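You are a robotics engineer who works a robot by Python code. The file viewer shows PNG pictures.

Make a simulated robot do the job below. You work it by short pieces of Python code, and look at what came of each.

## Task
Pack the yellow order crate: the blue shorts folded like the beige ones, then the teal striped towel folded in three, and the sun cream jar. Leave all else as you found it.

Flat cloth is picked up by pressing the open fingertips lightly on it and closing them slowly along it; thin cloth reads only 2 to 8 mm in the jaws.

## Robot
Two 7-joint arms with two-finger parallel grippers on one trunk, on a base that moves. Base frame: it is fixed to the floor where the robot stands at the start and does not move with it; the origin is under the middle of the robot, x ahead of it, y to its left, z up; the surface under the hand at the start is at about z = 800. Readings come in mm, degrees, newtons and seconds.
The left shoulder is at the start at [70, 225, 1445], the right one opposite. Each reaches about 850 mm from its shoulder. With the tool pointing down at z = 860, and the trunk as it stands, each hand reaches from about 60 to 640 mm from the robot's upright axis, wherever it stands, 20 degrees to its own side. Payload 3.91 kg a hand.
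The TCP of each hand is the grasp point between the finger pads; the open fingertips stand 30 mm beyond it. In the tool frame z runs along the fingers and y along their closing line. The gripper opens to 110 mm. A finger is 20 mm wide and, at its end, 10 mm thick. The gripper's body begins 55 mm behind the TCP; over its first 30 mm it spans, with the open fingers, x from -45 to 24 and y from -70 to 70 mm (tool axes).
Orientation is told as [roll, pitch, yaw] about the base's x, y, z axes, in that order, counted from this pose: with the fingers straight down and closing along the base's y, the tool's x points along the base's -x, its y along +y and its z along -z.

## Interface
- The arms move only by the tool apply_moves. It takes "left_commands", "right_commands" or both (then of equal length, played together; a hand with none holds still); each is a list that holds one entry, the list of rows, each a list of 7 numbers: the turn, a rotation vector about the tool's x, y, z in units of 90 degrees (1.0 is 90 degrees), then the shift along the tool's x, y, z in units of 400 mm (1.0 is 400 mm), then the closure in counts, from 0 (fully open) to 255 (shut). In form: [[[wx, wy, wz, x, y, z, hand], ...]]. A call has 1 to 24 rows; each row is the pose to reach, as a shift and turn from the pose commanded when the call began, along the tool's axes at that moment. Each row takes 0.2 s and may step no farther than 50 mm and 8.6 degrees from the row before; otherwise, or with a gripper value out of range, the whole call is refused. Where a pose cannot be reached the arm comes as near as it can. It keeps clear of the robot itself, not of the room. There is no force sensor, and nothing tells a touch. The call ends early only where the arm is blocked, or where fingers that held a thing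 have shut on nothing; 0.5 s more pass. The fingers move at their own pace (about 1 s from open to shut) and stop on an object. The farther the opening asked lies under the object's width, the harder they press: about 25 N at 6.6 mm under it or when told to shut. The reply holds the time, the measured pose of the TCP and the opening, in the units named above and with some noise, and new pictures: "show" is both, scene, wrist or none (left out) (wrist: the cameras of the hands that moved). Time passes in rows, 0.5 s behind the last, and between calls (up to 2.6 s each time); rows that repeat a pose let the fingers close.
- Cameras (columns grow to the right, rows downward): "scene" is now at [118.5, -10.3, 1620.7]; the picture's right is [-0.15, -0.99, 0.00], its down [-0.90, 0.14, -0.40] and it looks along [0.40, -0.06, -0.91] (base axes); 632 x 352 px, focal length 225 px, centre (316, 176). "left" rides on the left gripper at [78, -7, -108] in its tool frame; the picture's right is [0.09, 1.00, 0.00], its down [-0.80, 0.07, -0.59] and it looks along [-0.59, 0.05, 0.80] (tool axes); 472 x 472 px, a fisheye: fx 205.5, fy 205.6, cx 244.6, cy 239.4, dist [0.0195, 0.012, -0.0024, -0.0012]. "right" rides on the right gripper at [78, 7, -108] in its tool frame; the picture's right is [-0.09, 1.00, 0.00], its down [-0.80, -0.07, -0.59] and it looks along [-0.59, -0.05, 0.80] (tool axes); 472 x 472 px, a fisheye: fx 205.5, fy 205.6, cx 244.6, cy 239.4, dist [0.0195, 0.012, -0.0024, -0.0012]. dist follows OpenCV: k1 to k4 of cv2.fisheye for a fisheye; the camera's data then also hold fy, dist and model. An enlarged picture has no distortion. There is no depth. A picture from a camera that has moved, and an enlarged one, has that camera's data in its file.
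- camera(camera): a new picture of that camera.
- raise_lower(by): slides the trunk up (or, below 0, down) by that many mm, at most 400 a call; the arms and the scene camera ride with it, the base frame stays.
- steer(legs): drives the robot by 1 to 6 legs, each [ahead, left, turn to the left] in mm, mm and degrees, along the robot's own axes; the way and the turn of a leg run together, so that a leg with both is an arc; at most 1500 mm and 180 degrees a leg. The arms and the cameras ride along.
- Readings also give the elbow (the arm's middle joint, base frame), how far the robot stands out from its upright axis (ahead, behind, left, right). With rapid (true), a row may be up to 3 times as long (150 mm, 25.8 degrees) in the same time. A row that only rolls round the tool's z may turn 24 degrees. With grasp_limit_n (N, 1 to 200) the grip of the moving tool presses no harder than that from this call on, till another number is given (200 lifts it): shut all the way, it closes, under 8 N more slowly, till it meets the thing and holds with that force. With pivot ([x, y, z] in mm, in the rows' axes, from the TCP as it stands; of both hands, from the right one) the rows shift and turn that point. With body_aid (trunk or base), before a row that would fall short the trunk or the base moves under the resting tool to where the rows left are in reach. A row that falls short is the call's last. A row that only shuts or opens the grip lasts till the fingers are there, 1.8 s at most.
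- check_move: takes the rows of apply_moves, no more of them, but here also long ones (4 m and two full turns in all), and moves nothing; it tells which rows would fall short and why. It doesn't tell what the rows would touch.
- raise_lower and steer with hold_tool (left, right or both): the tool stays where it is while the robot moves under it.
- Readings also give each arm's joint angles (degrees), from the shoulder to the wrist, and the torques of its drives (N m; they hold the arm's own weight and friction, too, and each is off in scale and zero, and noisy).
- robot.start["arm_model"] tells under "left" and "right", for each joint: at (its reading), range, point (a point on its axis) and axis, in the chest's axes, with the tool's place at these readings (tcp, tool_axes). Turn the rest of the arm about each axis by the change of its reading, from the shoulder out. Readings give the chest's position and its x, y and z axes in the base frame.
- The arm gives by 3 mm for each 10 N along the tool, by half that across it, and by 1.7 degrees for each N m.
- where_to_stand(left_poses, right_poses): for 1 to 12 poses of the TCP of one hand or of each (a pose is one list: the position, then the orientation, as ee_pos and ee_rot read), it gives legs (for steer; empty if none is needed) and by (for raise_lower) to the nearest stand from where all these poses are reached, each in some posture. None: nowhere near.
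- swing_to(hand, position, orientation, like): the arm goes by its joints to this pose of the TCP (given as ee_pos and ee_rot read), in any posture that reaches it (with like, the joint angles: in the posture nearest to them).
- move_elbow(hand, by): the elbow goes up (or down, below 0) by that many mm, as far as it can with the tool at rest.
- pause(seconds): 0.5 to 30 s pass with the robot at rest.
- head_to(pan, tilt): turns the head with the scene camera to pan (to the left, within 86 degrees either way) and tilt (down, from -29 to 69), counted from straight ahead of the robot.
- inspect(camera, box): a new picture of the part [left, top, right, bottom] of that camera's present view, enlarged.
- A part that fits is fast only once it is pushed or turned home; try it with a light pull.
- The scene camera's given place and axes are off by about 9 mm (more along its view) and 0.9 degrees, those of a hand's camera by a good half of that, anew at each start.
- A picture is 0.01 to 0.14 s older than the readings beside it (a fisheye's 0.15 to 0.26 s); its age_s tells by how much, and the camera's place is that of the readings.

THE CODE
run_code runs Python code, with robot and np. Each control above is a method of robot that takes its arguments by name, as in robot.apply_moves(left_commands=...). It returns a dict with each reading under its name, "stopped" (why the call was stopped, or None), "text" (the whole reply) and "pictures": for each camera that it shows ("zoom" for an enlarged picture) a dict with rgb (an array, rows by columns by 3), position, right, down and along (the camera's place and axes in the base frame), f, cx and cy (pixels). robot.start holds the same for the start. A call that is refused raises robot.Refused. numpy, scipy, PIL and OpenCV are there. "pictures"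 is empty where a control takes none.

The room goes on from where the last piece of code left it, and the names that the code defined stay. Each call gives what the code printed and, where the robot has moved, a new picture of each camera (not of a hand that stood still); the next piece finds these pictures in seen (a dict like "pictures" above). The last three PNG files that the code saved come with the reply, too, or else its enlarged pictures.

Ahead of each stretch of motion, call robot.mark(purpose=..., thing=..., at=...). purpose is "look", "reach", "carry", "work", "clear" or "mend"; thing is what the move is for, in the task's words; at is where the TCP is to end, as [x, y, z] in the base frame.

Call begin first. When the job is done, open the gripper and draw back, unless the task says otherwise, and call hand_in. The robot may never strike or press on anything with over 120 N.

Request:
begin()

```text
The code runs in /workdir/runs/start0.
t: 0.0
left_ee_pos: [467.8, 106.0, 1019.4]
left_ee_rot: [0.1, 0.1, -0.1]
left_gripper_width: 110.1
left_joint angles: [6.6, -6.1, -9.3, 95.0, -22.2, -103.4, 31.6]
left_joint torques: [11.77, -3.52, -0.01, 7.11, -0.18, 0.05, -0.02]
left_elbow: [124.0, 190.0, 1151.0]
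right_ee_pos: [402.3, -186.1, 980.7]
right_ee_rot: [0.0, 0.0, 0.1]
right_gripper_width: 110.1
right_joint angles: [-9.1, -1.1, -2.9, 106.4, -12.3, -97.4, 14.8]
right_joint torques: [6.63, -0.61, -0.56, 7.39, 0.09, 0.02, -0.07]
right_elbow: [42.0, -218.0, 1146.0]
trunk travel left (down, up): [-940.0, 0.0]
robot x, y, heading: [-1.0, 2.4, -0.0]
stands out: [520.0, 260.0, 280.0, 280.0]
chest position: [4.1, -0.4, 1444.8]
chest axes: [[1.0, 0.0, -0.0028], [0.0, 1.0, 0.0003], [0.0028, -0.0003, 1.0]]
head pan, tilt: [-8.7, 66.0]
at 0 s; pictures: scene, right, left
```

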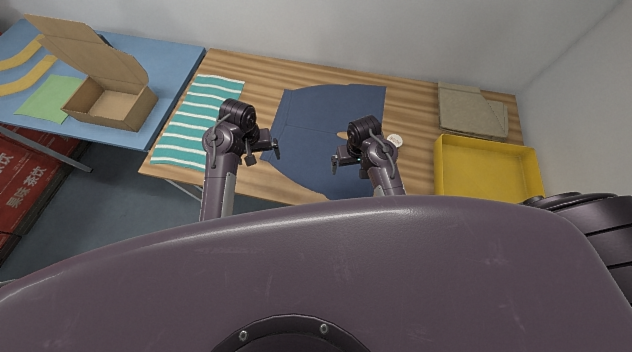

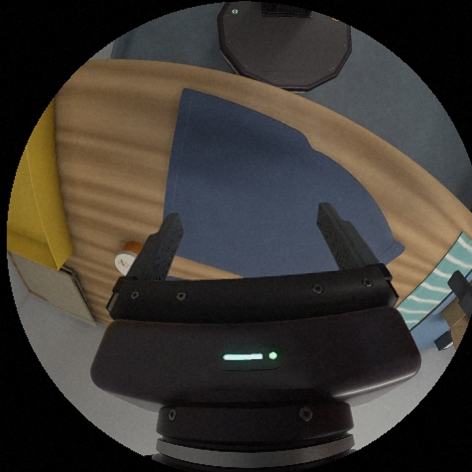

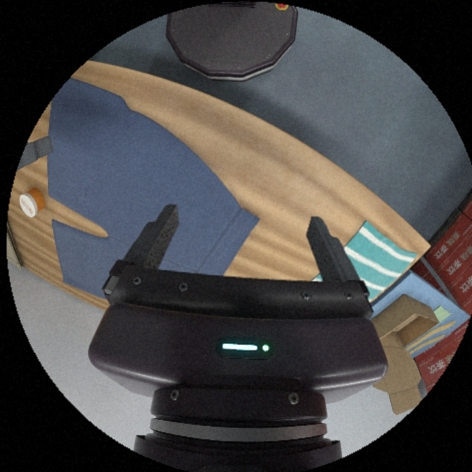

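```python
import json
print(robot.start.keys())
for k,v in robot.start['pictures'].items():
    print(k,{a:(b if a!='rgb' else b.shape) for a,b in v.items()})
print(robot.start['arm_model'])
r=robot.inspect(camera='scene',box=[420,60,560,160])
r=robot.inspect(camera='scene',box=[250,60,430,210])
r=robot.inspect(camera='scene',box=[130,40,290,200])
print(r['text'])
```

```text
dict_keys(['stopped', 'text', 't', 'left_ee_pos', 'left_ee_rot', 'left_gripper_width', 'left_joint angles', 'left_joint torques', 'left_elbow', 'right_ee_pos', 'right_ee_rot', 'right_gripper_width', 'right_joint angles', 'right_joint torques', 'right_elbow', 'trunk travel left (down, up)', 'robot x, y, heading', 'stands out', 'chest position', 'chest axes', 'head pan, tilt', 'pictures', 'arm_model'])
scene {'position': array([ 118.5,  -10.3, 1620.7]), 'right': array([-1.513e-01, -9.885e-01,  1.000e-04]), 'down': array([-0.904 ,  0.1383, -0.4046]), 'along': array([ 0.3999, -0.0613, -0.9145]), 'f': 224.7, 'cx': 316.0, 'cy': 176.0, 'age_s': 0.045, 'rgb': (352, 632, 3)}
right {'position': array([ 324.1, -179.1, 1089.5]), 'right': array([0.0851, 0.9964, 0.    ]), 'down': array([ 0.8007, -0.0684,  0.5951]), 'along': array([ 0.5929, -0.0506, -0.8036]), 'f': 205.5, 'cx': 244.6, 'cy': 239.4, 'fy': 205.6, 'dist': array([ 0.0195,  0.012 , -0.0024, -0.0012]), 'model': 'fisheye', 'age_s': 0.232, 'rgb': (472, 472, 3)}
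left {'position': array([ 389.9,   97.9, 1128.1]), 'right': array([-0.0888,  0.996 ,  0.0014]), 'down': array([0.8014, 0.0706, 0.5941]), 'along': array([ 0.5916,  0.0538, -0.8044]), 'f': 205.5, 'cx': 244.6, 'cy': 239.4, 'fy': 205.6, 'dist': array([ 0.0195,  0.012 , -0.0024, -0.0012]), 'model': 'fisheye', 'age_s': 0.207, 'rgb': (472, 472, 3)}
{'left': {'at': [6.58, -6.12, -9.32, 95.01, -22.22, -103.44, 31.59], 'range': [[-66.0, 170.0], [-23.0, 147.0], [-147.0, 147.0], [2.0, 144.0], [-84.0, 84.0], [-115.0, 115.0], [-172.0, 172.0]], 'point': [[65.9, 155.4, 0.3], [65.9, 225.4, 0.3], [76.4, 215.8, -88.6], [120.5, 190.1, -293.2], [399.3, 144.7, -250.3], [461.3, 106.4, -232.7], [461.5, 106.5, -287.7]], 'axis': [[0.0, -1.0, 0.0003], [0.9931, 0.0, 0.1175], [-0.1168, 0.107, 0.9874], [-0.1731, -0.9812, 0.0858], [-0.2018, 0.1206, 0.972], [-0.5249, -0.8512, -0.0033], [-0.004, -0.0014, 1.0]], 'slides': [False, False, False, False, False, False, False], 'tcp': [462.1, 106.6, -422.7], 'tool_axes': [[-1.0, 0.0013, -0.004], [0.0013, 1.0, 0.0014], [0.004, 0.0014, -1.0]]}, 'right': {'at': [-9.11, -1.13, -2.93, 106.38, -12.25, -97.36, 14.82], 'range': [[-66.0, 170.0], [-23.0, 147.0], [-147.0, 147.0], [2.0, 144.0], [-84.0, 84.0], [-115.0, 115.0], [-172.0, 172.0]], 'point': [[65.9, -154.6, 0.4], [65.9, -224.6, 0.4], [51.9, -222.8, -88.4], [39.0, -217.7, -298.9], [323.9, -204.6, -281.6], [395.7, -185.5, -271.6], [396.0, -185.5, -326.6]], 'axis': [[0.0, -1.0, 0.0003], [-0.9878, 0.0, 0.1555], [-0.1554, 0.0195, -0.9877], [0.0475, -0.9985, -0.0272], [0.129, 0.0331, -0.9911], [0.2566, -0.9665, 0.0011], [0.0054, 0.0003, -1.0]], 'slides': [False, False, False, False, False, False, False], 'tcp': [396.7, -185.5, -461.6], 'tool_axes': [[-1.0, -0.0009, -0.0054], [-0.0009, 1.0, 0.0003], [0.0054, 0.0003, -1.0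]]}}
2.20 times; it has an f, cx and cy of its own
at 0 s; pictures: 002_zoom.png, 003_zoom.png, 004_zoom.png
```

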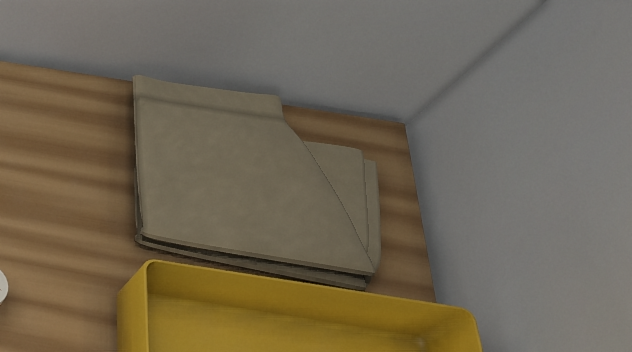

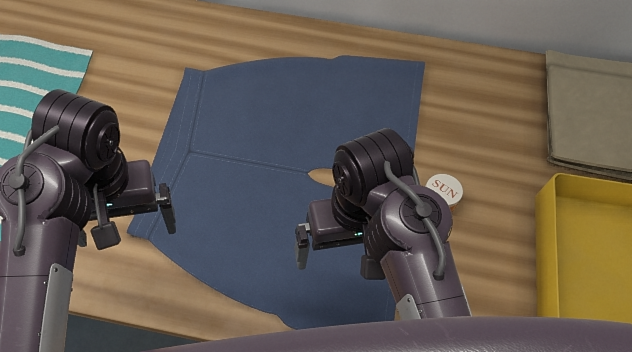

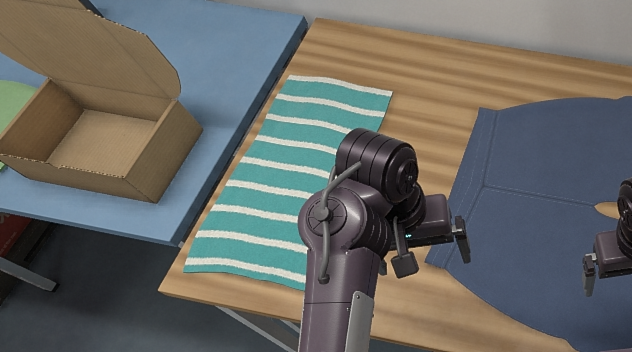

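```python
import cv2
from PIL import Image
def proj(p,P):
    P=np.asarray(P,float); d=P-np.asarray(p['position'])
    x=d@np.asarray(p['right']); y=d@np.asarray(p['down']); z=d@np.asarray(p['along'])
    if p.get('model')=='fisheye':
        r=np.hypot(x,y)+1e-9; th=np.arctan2(r,z); k=p['dist']
        td=th*(1+k[0]*th**2+k[1]*th**4+k[2]*th**6+k[3]*th**8)
        return np.stack([p['cx']+p['f']*td*x/r,p['cy']+p['fy']*td*y/r],-1)
    z=np.where(z>1,z,1e-3)
    return np.stack([p['cx']+p['f']*x/z,p['cy']+p['f']*y/z],-1)
def ray(p,u,v):
    if p.get('model')=='fisheye':
        a=(u-p['cx'])/p['f']; b=(v-p['cy'])/p['fy']; td=np.hypot(a,b)+1e-12; th=td;k=p['dist']
        for i in range(30): th=td/(1+k[0]*th**2+k[1]*th**4+k[2]*th**6+k[3]*th**8)
        c=np.array([np.sin(th)*a/td,np.sin(th)*b/td,np.cos(th)])
    else:
        c=np.array([(u-p['cx'])/p['f'],(v-p['cy'])/p['f'],1.]); c/=np.linalg.norm(c)
    return c[0]*np.asarray(p['right'])+c[1]*np.asarray(p['down'])+c[2]*np.asarray(p['along'])
def bp(p,u,v,z=800):
    d=ray(p,u,v); o=np.asarray(p['position']); return o+d*(z-o[2])/d[2]
def tri(obs):
    A=np.zeros((3,3));b=np.zeros(3)
    for p,u,v in obs:
        d=ray(p,u,v);M=np.eye(3)-np.outer(d,d);A+=M;b+=M@np.asarray(p['position'])
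    X=np.linalg.solve(A,b)
    return X,[np.round(proj(p,X)-[u,v],1) for p,u,v in obs]
def ortho(p,xr,yr,z=800,s=1.0,name=None,grid=50):
    # up = +x, left = +y
    xs=np.arange(xr[1],xr[0],-1/s); ys=np.arange(yr[1],yr[0],-1/s)
    X,Y=np.meshgrid(xs,ys,indexing='ij')
    uv=proj(p,np.stack([X,Y,np.full_like(X,z)],-1)).astype(np.float32)
    im=cv2.remap(p['rgb'],uv[...,0],uv[...,1],cv2.INTER_CUBIC)
    im=np.ascontiguousarray(im)
    if grid:
        ov=im.copy()
        for x in range(int(np.ceil(xr[0]/grid))*grid,int(xr[1])+1,grid):
            r=int((xr[1]-x)*s); cv2.line(ov,(0,r),(im.shape[1],r),(255,255,255),1)
        for y in range(int(np.ceil(yr[0]/grid))*grid,int(yr[1])+1,grid):
            c=int((yr[1]-y)*s); cv2.line(ov,(c,0),(c,im.shape[0]),(255,255,255),1)
        im=cv2.addWeighted(im,0.75,ov,0.25,0)
        for x in range(int(np.ceil(xr[0]/grid))*grid,int(xr[1])+1,grid):
            r=int((xr[1]-x)*s); cv2.putText(im,str(x),(0,r+4),0,0.4,(255,60,60),1)
        for y in range(int(np.ceil(yr[0]/grid))*grid,int(yr[1])+1,grid*(2 if grid*s<45 else 1)):
            c=int((yr[1]-y)*s); cv2.putText(im,str(y),(c-14,12),0,0.4,(255,60,60),1)
    if name: Image.fromarray(im).save(name)
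    return im
def zoom(cam,box):
    return robot.inspect(camera=cam,box=box)['pictures']['zoom']
S0=robot.start['pictures']
ortho(S0['scene'],(100,900),(-900,700),800,0.9,'o1.png')
zb=zoom('scene',[425,78,525,144])
Image.fromarray(cv2.resize(zb['rgb'],None,fx=2,fy=2,interpolation=cv2.INTER_CUBIC)).save('zb.png')
ortho(zb,(450,850),(-850,-400),815,2,'o2.png')
```

```text
at 0 s; pictures: o1.png, zb.png, o2.png
```

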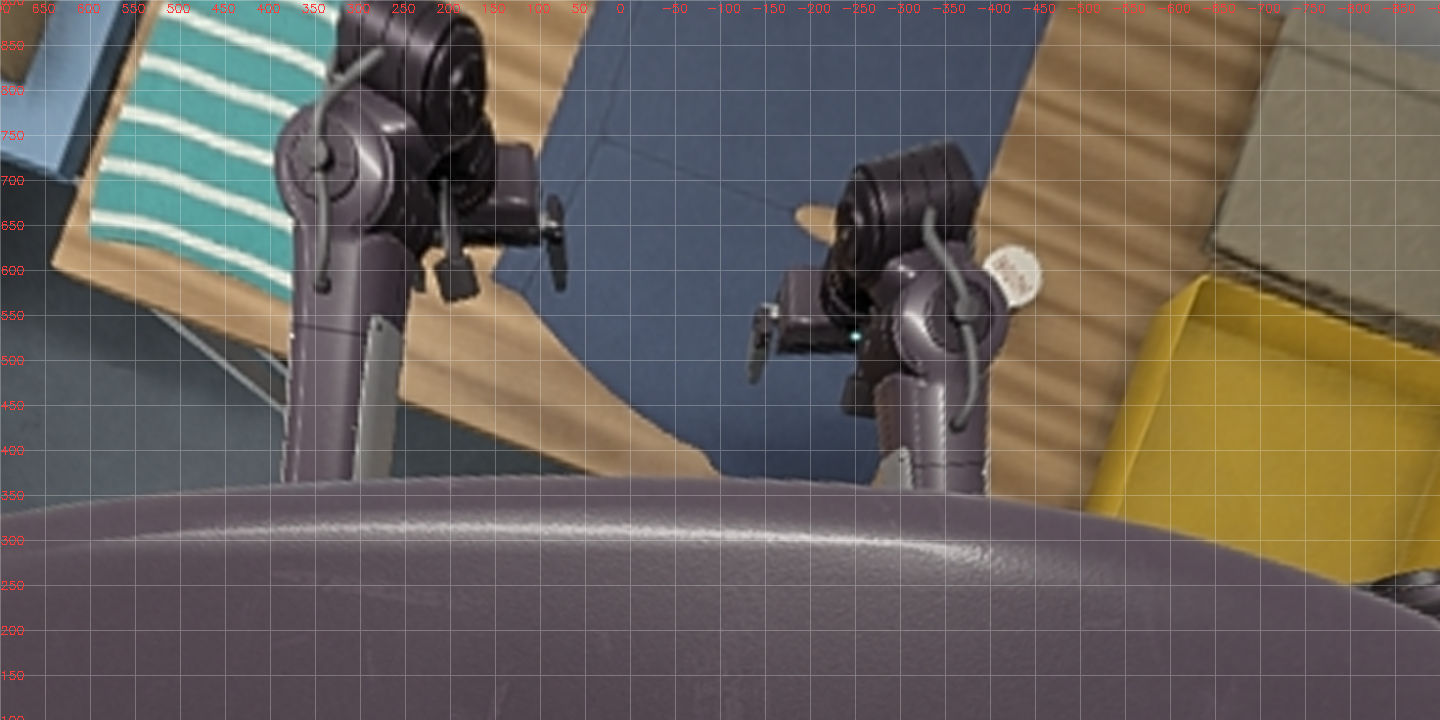

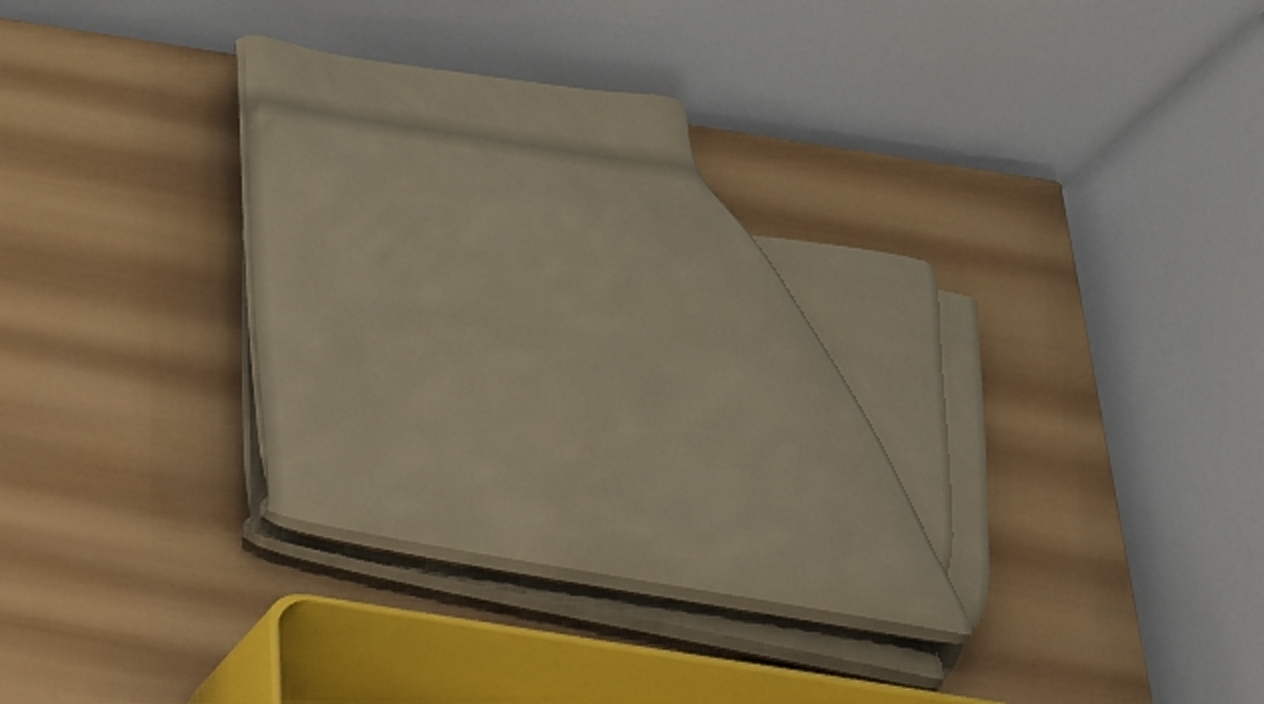

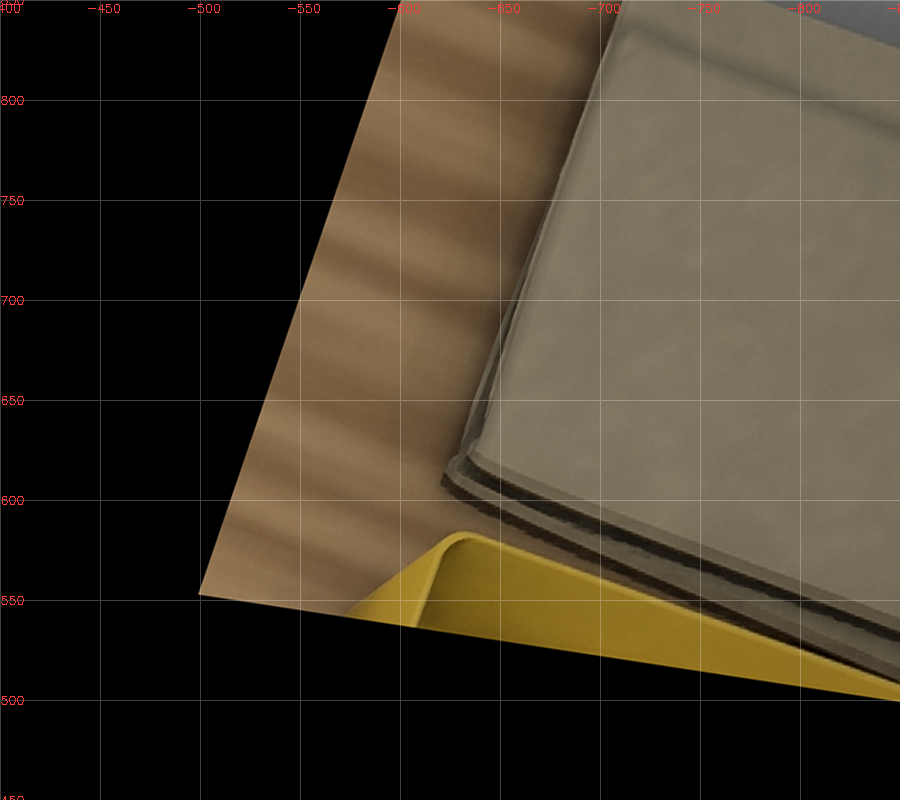

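```python
ortho(S0['scene'],(100,1300),(-1150,750),800,0.75,'o1.png',grid=100)
ortho(S0['right'],(100,1000),(-900,400),800,0.9,'o2.png')
ortho(S0['left'],(200,1100),(-500,750),800,0.9,'o3.png')
```

```text
at 0 s; pictures: o1.png, o2.png, o3.png
```

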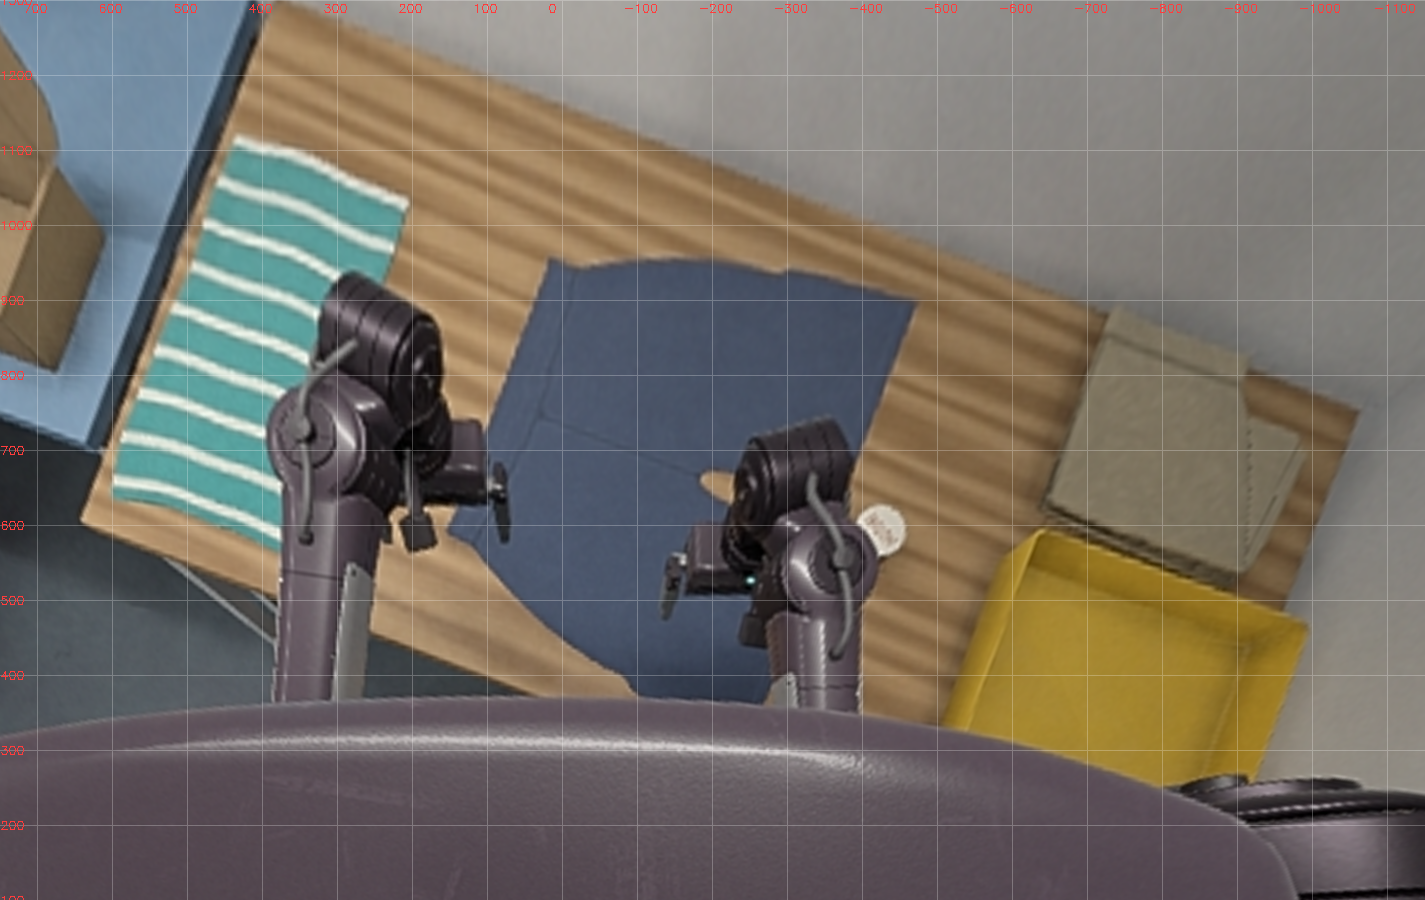

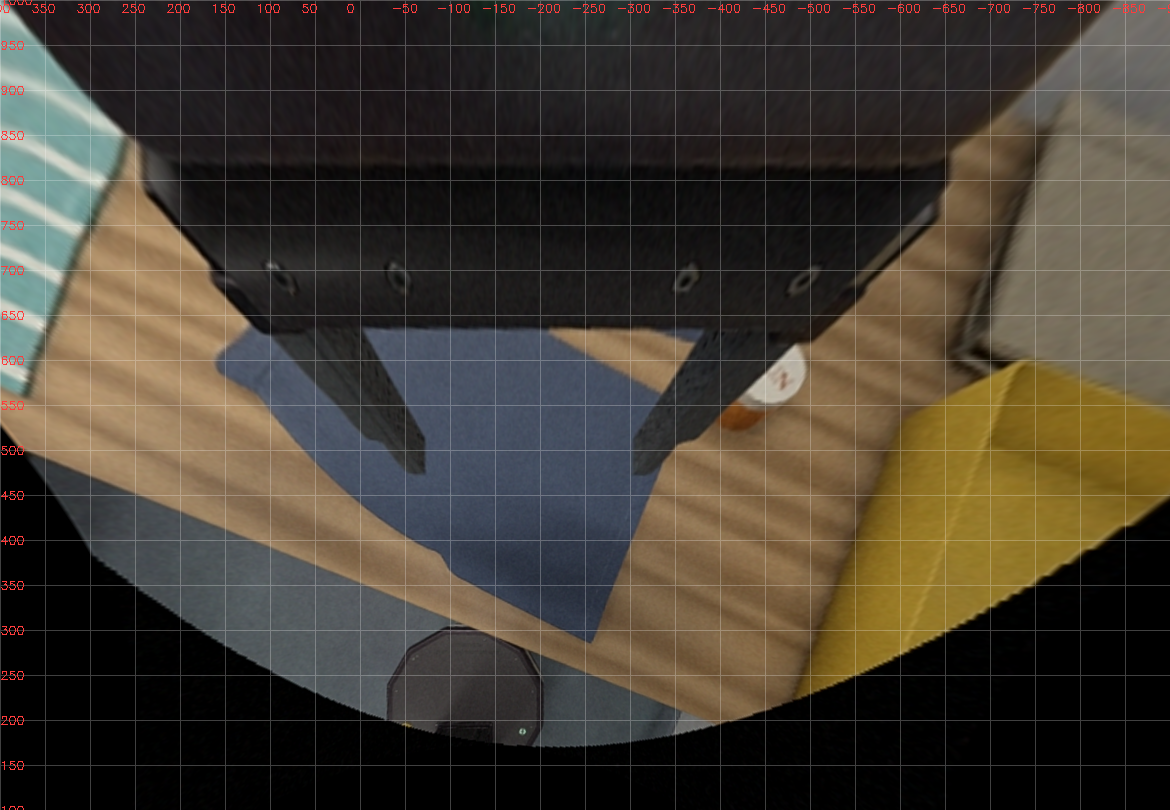

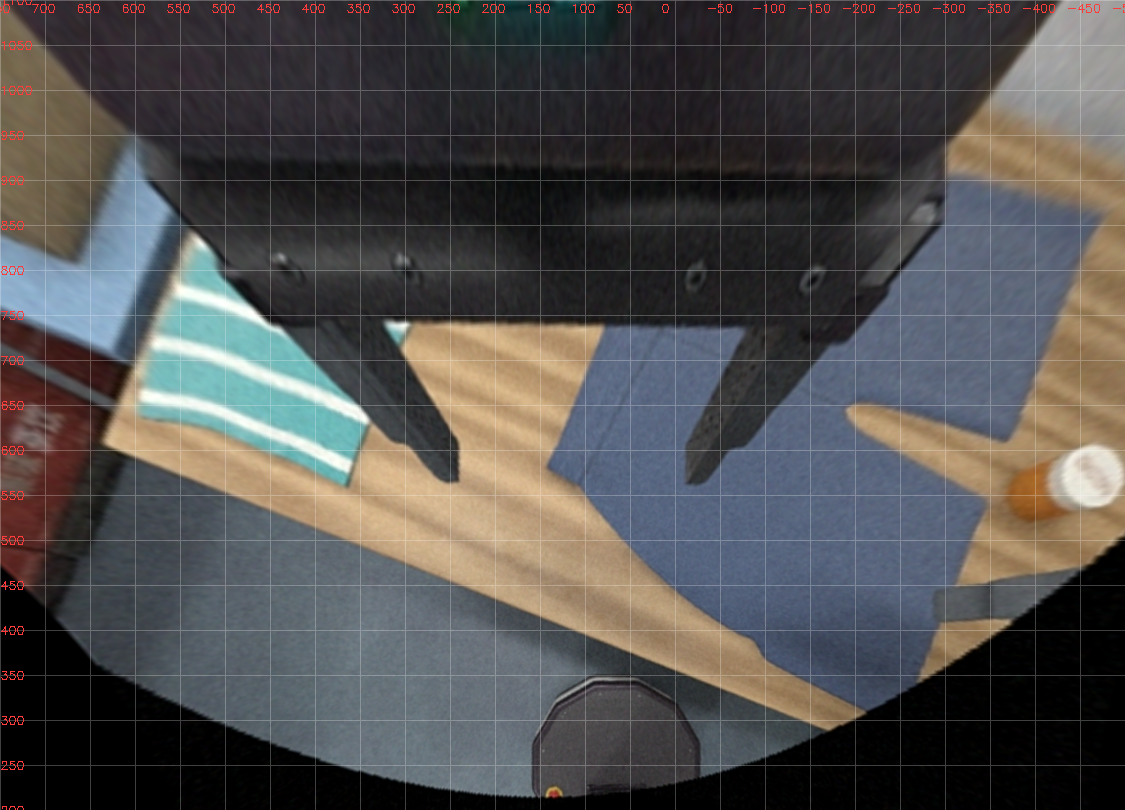

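```python
z1=zoom('left',[140,0,330,120])
z2=zoom('right',[190,0,380,120])
z3=zoom('scene',[0,110,260,300])
```

```text
at 0 s; pictures: 006_zoom.png, 007_zoom.png, 008_zoom.png
```

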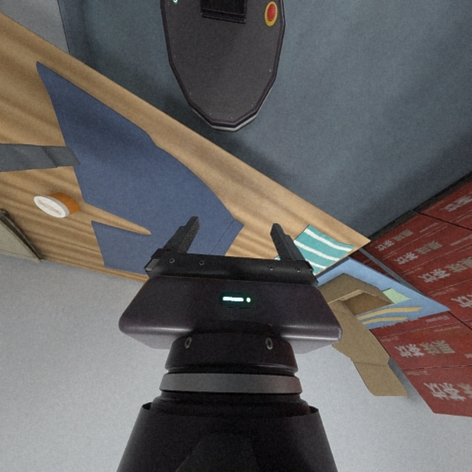

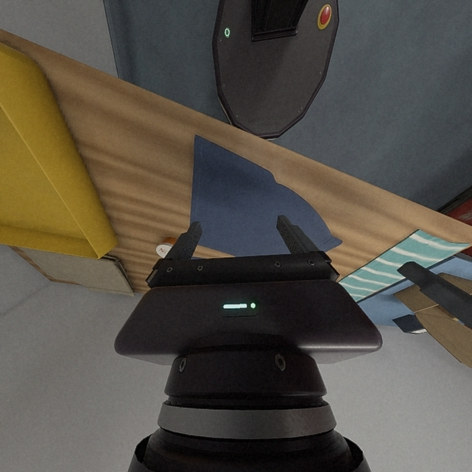

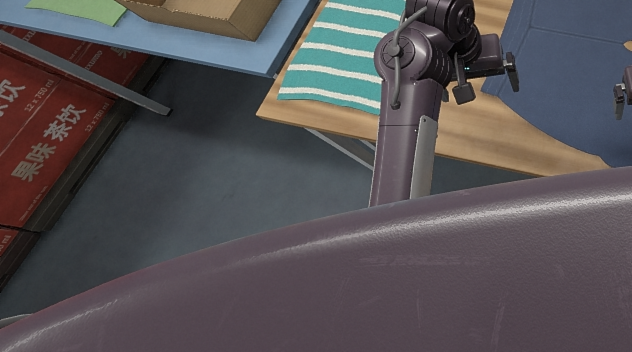

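```python
print({k:v for k,v in z1.items() if k!='rgb'})
print({k:v for k,v in z2.items() if k!='rgb'})
print('estop',tri([(z1,271,13),(z2,324,17)]))
print('led',tri([(z1,175,1),(z2,227,32)]))
print('col fl',tri([(z1,245,23),(z2,297,34)]))
print('col fr',tri([(z1,202,17),(z2,252,41)]))
Image.fromarray(np.hstack([cv2.resize(z[ 'rgb'][:150,140:360],None,fx=3,fy=3,interpolation=cv2.INTER_CUBIC) for z in (z1,z2)])).save('a.png')
r=robot.check_move(right_commands=[[[0,0,0,x/400,186/400,0,0] for x in range(0,560,40)]])
print(r['text']); print(r.keys())
```

```text
{'position': array([ 389.9,   97.9, 1128.1]), 'right': array([-0.0888,  0.996 ,  0.0014]), 'down': array([0.8014, 0.0706, 0.5941]), 'along': array([ 0.5916,  0.0538, -0.8044]), 'f': 110.0, 'cx': 235.8, 'cy': 235.8, 'age_s': 0.207}
{'position': array([ 324.1, -179.1, 1089.5]), 'right': array([0.0851, 0.9964, 0.    ]), 'down': array([ 0.8007, -0.0684,  0.5951]), 'along': array([ 0.5929, -0.0506, -0.8036]), 'f': 110.0, 'cx': 235.8, 'cy': 235.8, 'age_s': 0.232}
estop (array([-76.41912485, 199.26899385, 240.29524352]), [array([-0.2,  1.2]), array([ 0.4, -1.3])])
led (array([ -75.78889693, -181.43403271,  232.62795336]), [array([-0.1, -1.9]), array([-0.1,  1.6])])
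col fl (array([-42.06375694,  98.32902199, 253.41451999]), [array([0. , 0.2]), array([ 0. , -0.3])])
col fr (array([-50.89200944, -79.08624573, 231.15969568]), [array([ 0.1, -0.3]), array([-0.1,  0.2])])
right hand would fall short: row 11, 12, 13, 14 (row 11: the arm would meet the robot's body; short by 43.0 mm and 0.0 degrees; no clear posture reaches the last pose from here; it does with the base 100.0 mm ahead and 0.0 to the left; with body_aid the robot looks for a place from which the rows are in reach)
dict_keys(['stopped', 'text', 'right hand would fall short', 'pictures'])
at 0 s; pictures: scene, a.png
```

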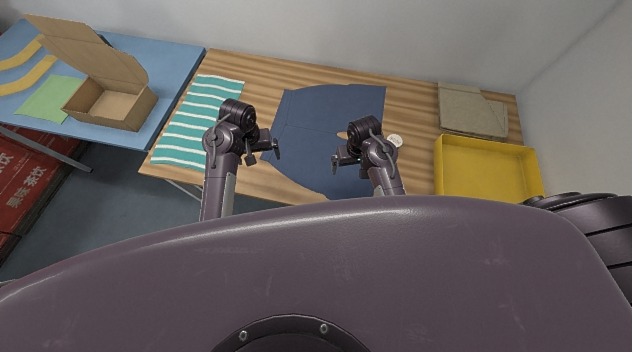

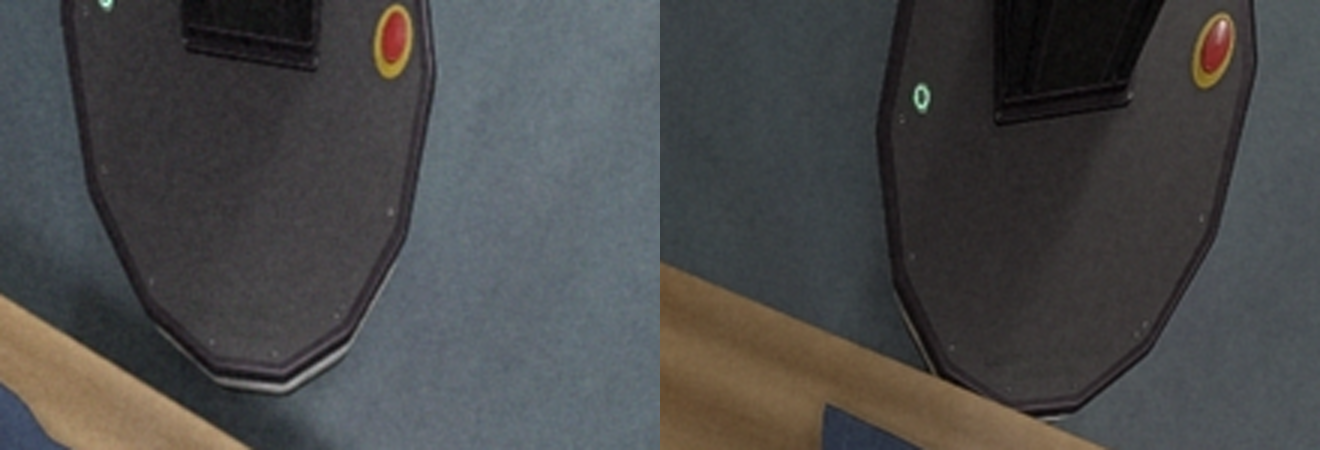

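```python
from scipy.spatial.transform import Rotation as Rot
R0=np.diag([-1.,1,-1])
def Rof(rpy): return Rot.from_euler('xyz',rpy,degrees=True).as_matrix()@R0
def rpyof(R): return Rot.from_matrix(R@R0.T).as_euler('xyz',degrees=True)
st=dict(robot.start)
cmd={h:[np.array(st[h+'_ee_pos'],float),Rof(st[h+'_ee_rot']),0] for h in('left','right')}
def row(h,p,R,g):
    p0,Rc,_=cmd[h]
    w=Rot.from_matrix(Rc.T@R).as_rotvec()/(np.pi/2)
    t=Rc.T@(np.asarray(p,float)-p0)/400
    return [float(a) for a in w]+[float(a) for a in t]+[int(round(g))]
def chk(h,poses):
    r=robot.check_move(**{h+'_commands':[[row(h,p,R,0) for p,R in poses]]})
    return r['text']
for x in (60,120,180,240):
    print(x,chk('right',[([x,-20,z],R0) for z in range(900,1300,25)])[:200])
```

```text
60 right hand would fall short: row 7, 8, 9, 10, 11, 12, 13, 14, 15, 16 (row 7: the arm would meet the robot's body; short by 17.0 mm and 0.0 degrees; no clear posture reaches the last pose from here; it
120 right hand would fall short: row 7, 8, 9, 10, 11, 12, 13, 14, 15, 16 (row 7: the arm would meet the robot's body; short by 17.0 mm and 0.0 degrees; no clear posture reaches the last pose from here; it
180 right hand would fall short: row 7, 8, 9, 10, 11, 12, 13, 14, 15, 16 (row 7: the arm would meet the robot's body; short by 9.0 mm and 0.0 degrees; the last pose is in reach with the trunk moved by -40
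240 right hand would fall short: row 9, 10, 11, 12, 13, 14, 15, 16 (row 9: the arm would meet the robot's body; short by 14.0 mm and 0.0 degrees; the last pose is in reach with the trunk moved by -150.0 m
at 0 s; pictures: scene
```

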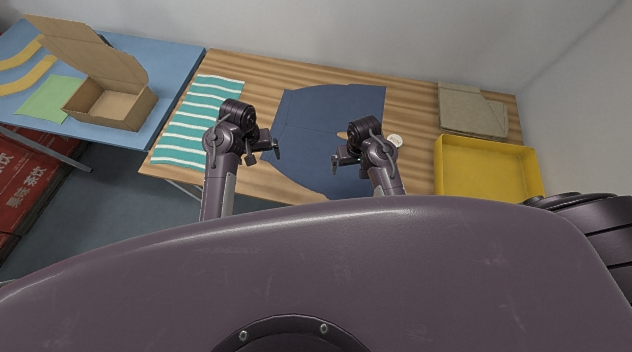

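```python
za=zoom('right',[14,245,104,335]); print({k:v for k,v in za.items() if k!='rgb'})
zb1=zoom('scene',[430,100,480,140]); print({k:v for k,v in zb1.items() if k!='rgb'})
zb2=zoom('scene',[470,95,520,145])
def up(z,name,f=2,gain=1.0,crop=None):
    im=z['rgb'] if isinstance(z,dict) else z
    if crop: im=im[crop[1]:crop[3],crop[0]:crop[2]]
    im=cv2.resize(im,None,fx=f,fy=f,interpolation=cv2.INTER_CUBIC)
    Image.fromarray(np.clip(im.astype(float)*gain,0,255).astype(np.uint8)).save(name)
up(za,'a.png',2,1.5);up(zb1,'b.png',2,1.5);up(zb2,'c.png',2,1.5)
```

```text
{'position': array([ 324.1, -179.1, 1089.5]), 'right': array([0.0851, 0.9964, 0.    ]), 'down': array([ 0.8007, -0.0684,  0.5951]), 'along': array([ 0.5929, -0.0506, -0.8036]), 'f': 223.4, 'cx': 478.9, 'cy': -7.3, 'age_s': 0.232}
{'position': array([ 118.5,  -10.3, 1620.7]), 'right': array([-1.513e-01, -9.885e-01,  1.000e-04]), 'down': array([-0.904 ,  0.1383, -0.4046]), 'along': array([ 0.3999, -0.0613, -0.9145]), 'f': 1977.7, 'cx': -907.2, 'cy': 668.8, 'age_s': 0.045}
at 0 s; pictures: a.png, b.png, c.png
```

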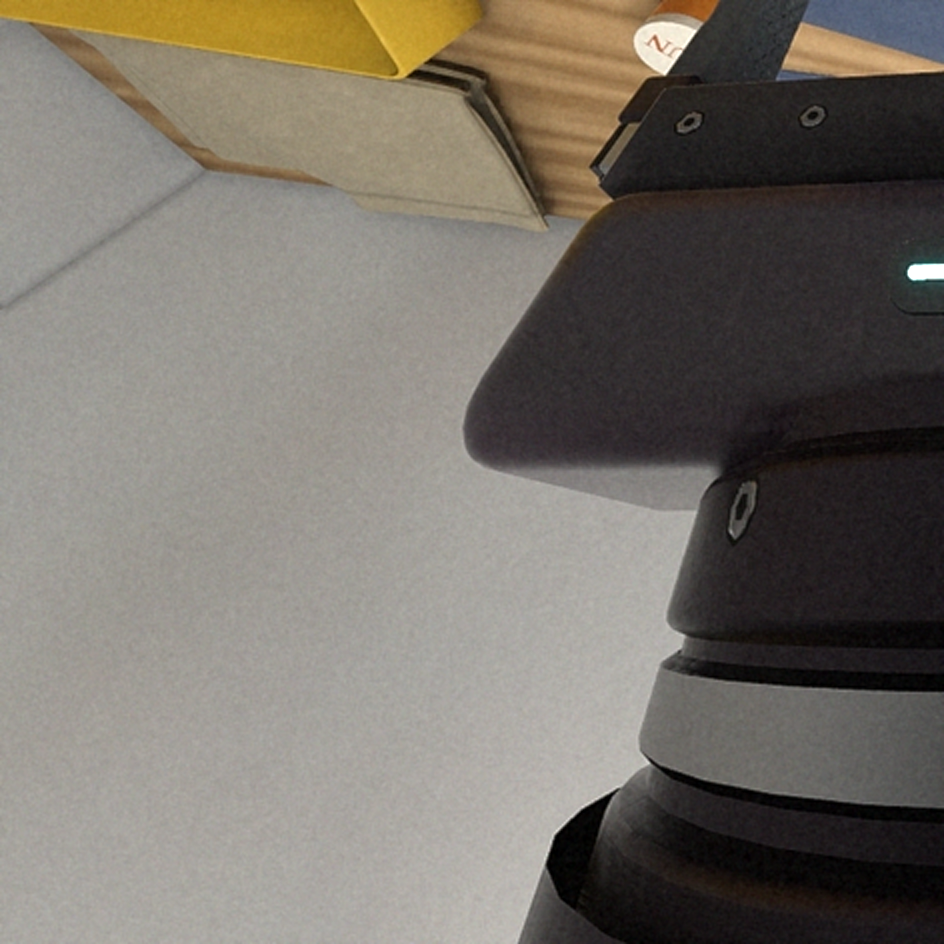

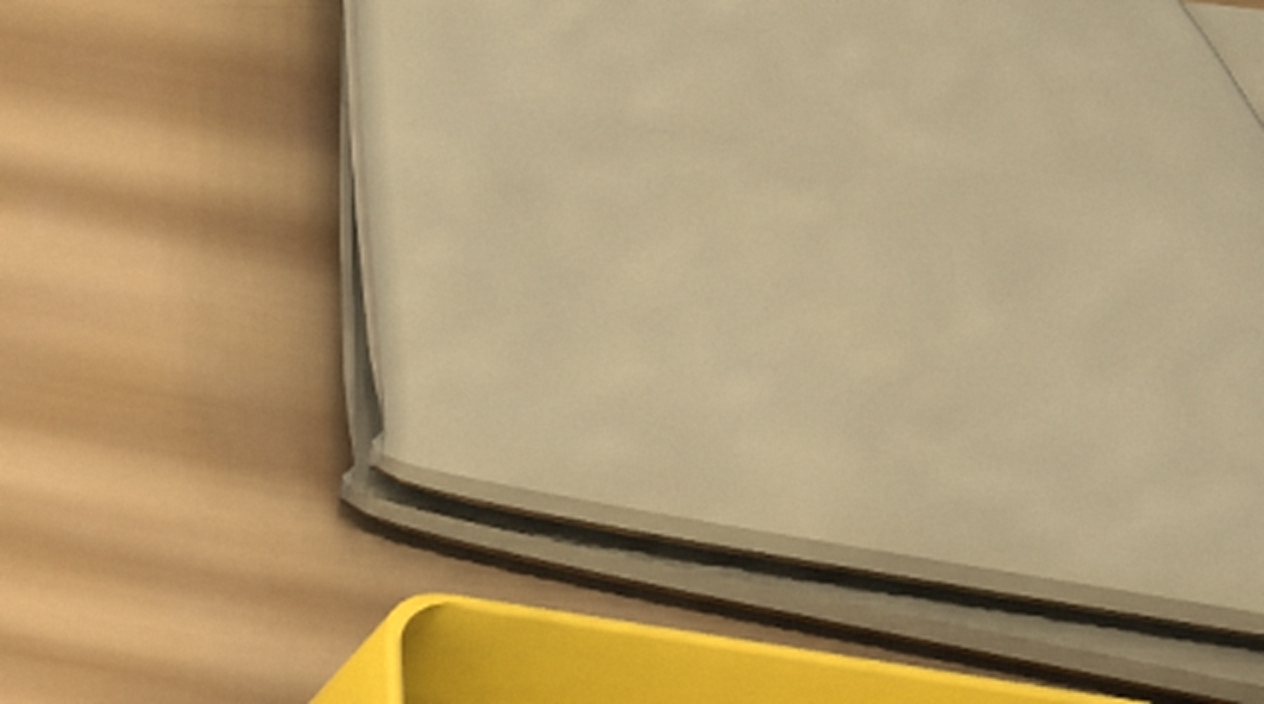

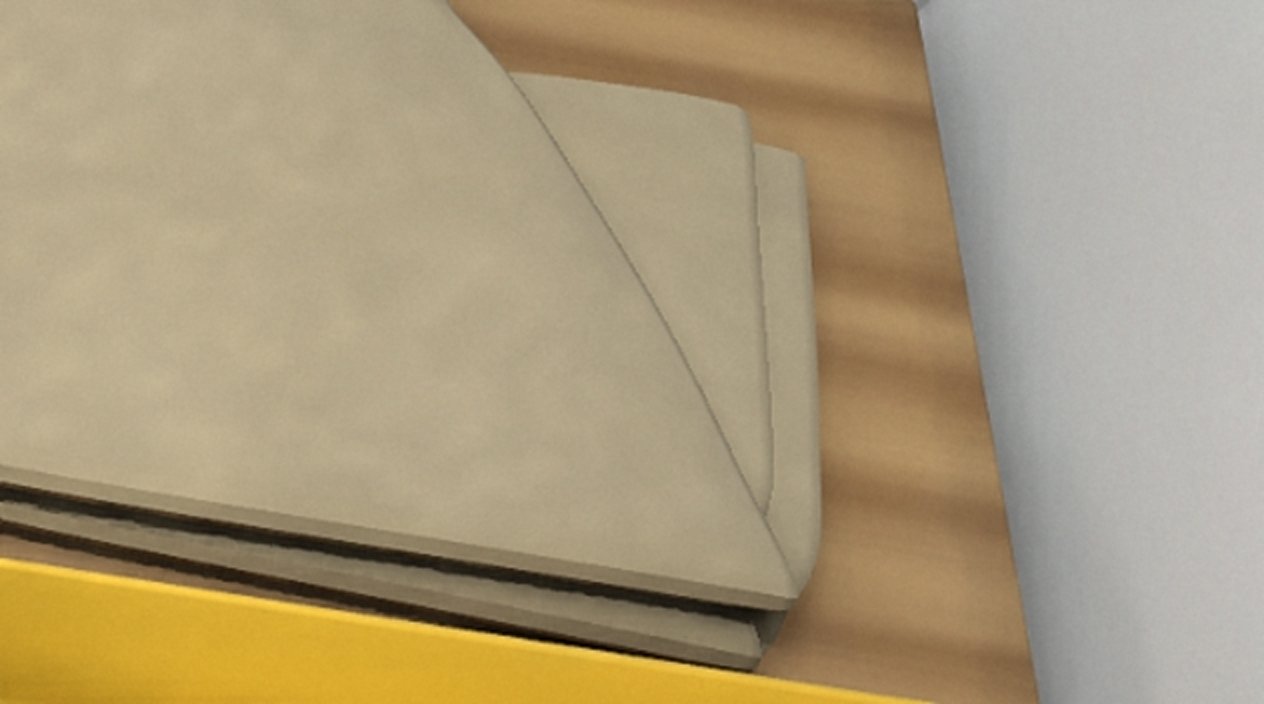

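```python
TH=np.radians(-21.5)
U=np.array([np.cos(TH),np.sin(TH),0]);V=np.array([-np.sin(TH),np.cos(TH),0]);Z=np.array([0,0,1.])
def W(u,v,z=800): return u*U+v*V+z*Z
def T(p): p=np.asarray(p,float); return np.array([p@U,p@V,p[2]])
def zoomat(cam,pic,pts,pad=3):
    uv=proj(pic,np.array(pts)); lo=uv.min(0)-pad; hi=uv.max(0)+pad
    box=[int(lo[0]),int(lo[1]),int(hi[0]+1),int(hi[1]+1)]
    z=zoom(cam,box); print(box,z['f']); return z
def view(p,target,fov=30,size=(900,600),name=None,gain=1.):
    # re-render a picture as an upright pinhole view aimed at target
    o=np.asarray(p['position']); a=np.asarray(target)-o; a/=np.linalg.norm(a)
    r=np.cross(a,Z); r/=np.linalg.norm(r); d=np.cross(a,r)
    f=size[0]/2/np.tan(np.radians(fov/2))
    xx,yy=np.meshgrid(np.arange(size[0])-size[0]/2,np.arange(size[1])-size[1]/2)
    P=o+ (xx[...,None]*r+yy[...,None]*d+f*a)
    uv=proj(p,P).astype(np.float32)
    im=cv2.remap(p['rgb'],uv[...,0],uv[...,1],cv2.INTER_CUBIC)
    q=dict(rgb=im,position=o,right=r,down=d,along=a,f=f,cx=size[0]/2,cy=size[1]/2)
    if name: Image.fromarray(np.clip(im*float(gain),0,255).astype(np.uint8)).save(name)
    return q
za=zoomat('right',S0['right'],[W(790,-360,800),W(790,-440,820),W(1090,-360,800),W(1090,-400,830)])
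vz=view(za,W(900,-380,810),25,(1200,800),'a.png',1.7)
```

```text
[52, 264, 108, 333] 710.7
at 0 s; pictures: a.png
```

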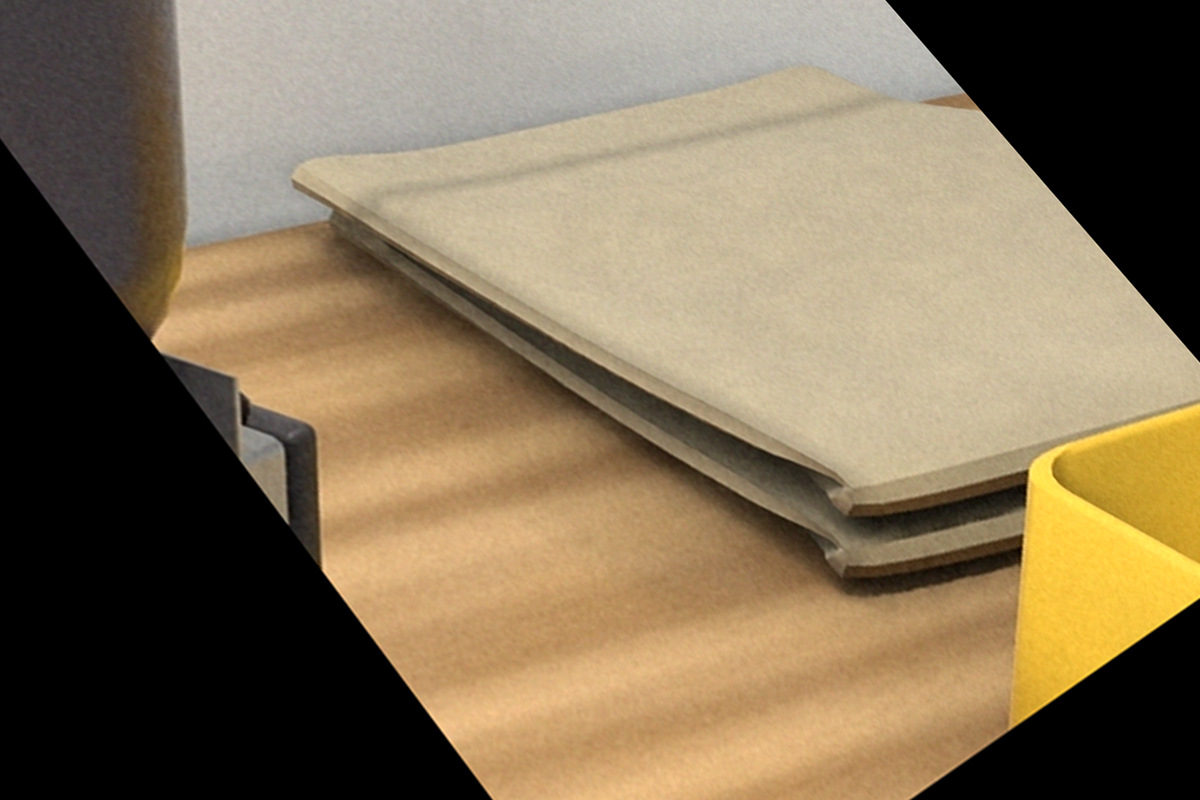

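```python
d=ray(vz,835,530); c1=bp(vz,835,530,812); c2=bp(vz,345,210,815)
print(T(c1),T(c2))
def zoompt(cam,pic,P,half=10):
    uv=proj(pic,P); z=zoom(cam,[int(uv[0]-half),int(uv[1]-half),int(uv[0]+half),int(uv[1]+half)]); return z
def avgzoom(cam,pic,P,half=10,n=6):
    zs=[zoompt(cam,pic,P,half) for i in range(n)]
    z=dict(zs[0]); z['rgb']=np.mean([q['rgb'].astype(float) for q in zs],0).astype(np.uint8); return z
z=avgzoom('right',S0['right'],c1,14); print(z['f'])
view(z,c1,10,(1000,750),'a.png',1.9)
z=avgzoom('right',S0['right'],c2,14); print(z['f'])
view(z,c2,9,(1000,750),'b.png',1.9);
```

```text
[ 806.16643892 -384.52361825  812.        ] [1047.79869364 -383.16364406  815.        ]
1540.2
1581.1
at 0 s; pictures: a.png, b.png
```

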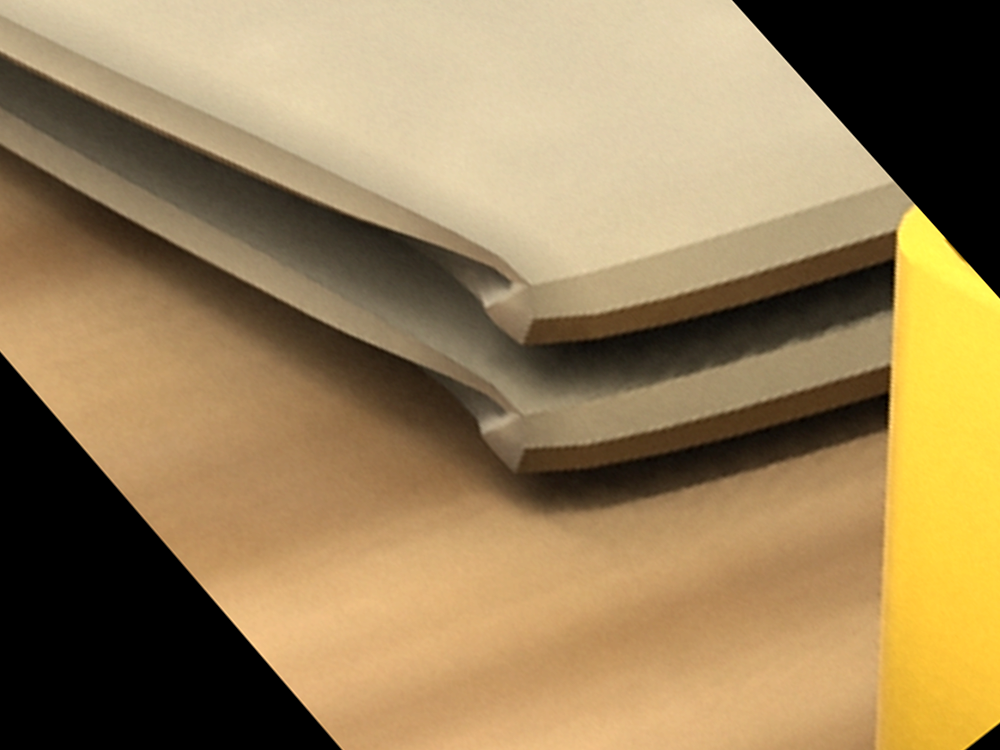

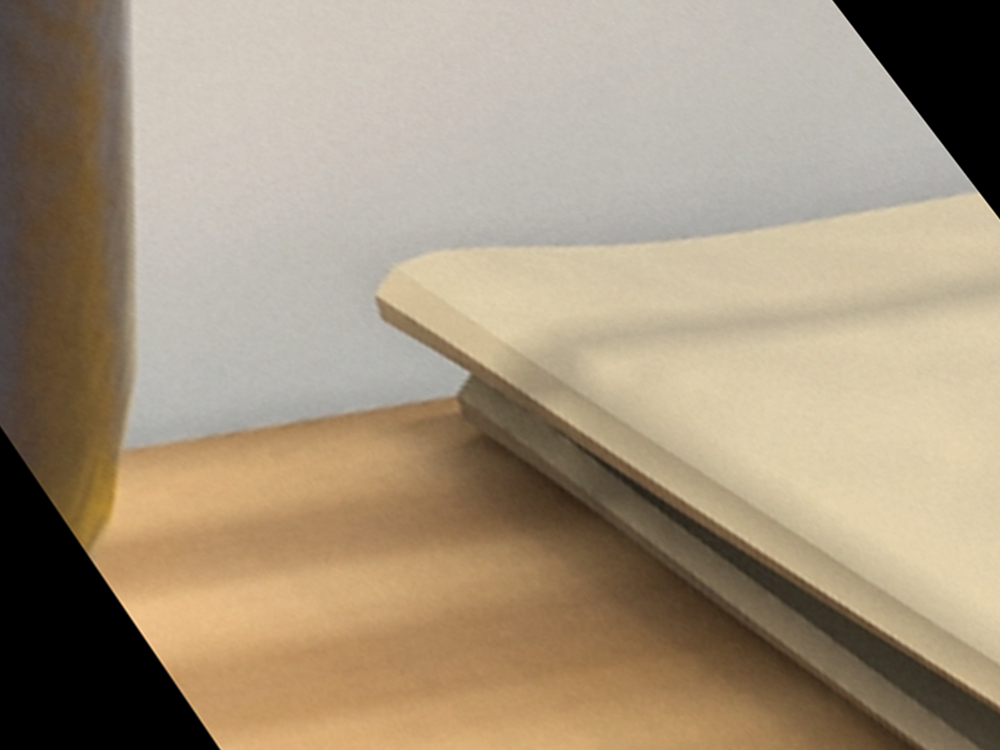

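```python
def orthoT(p,ur,vr,z=800,s=1.0,name=None,grid=50,gain=1.,marks=()):
    q=dict(p)
    for k in('position','right','down','along'): q[k]=T(p[k])
    if gain!=1: q['rgb']=np.clip(p['rgb']*float(gain),0,255).astype(np.uint8)
    im=ortho(q,ur,vr,z,s,None,grid)
    for m in marks: cv2.drawMarker(im,(int((vr[1]-m[1])*s),int((ur[1]-m[0])*s)),(0,255,0),cv2.MARKER_CROSS,10,1)
    if name: Image.fromarray(im).save(name)
    return im
orthoT(zb,(750,1150),(-750,-330),825,2,'a.png',gain=1.4)
zs=zoom('scene',[255,70,415,215])
orthoT(zs,(320,1080),(-260,450),800,1.3,'b.png',gain=1.3)
zc=zoom('scene',[425,120,555,210])
orthoT(zc,(400,900),(-780,-280),880,1.8,'c.png');
```

```text
at 0 s; pictures: a.png, b.png, c.png
```

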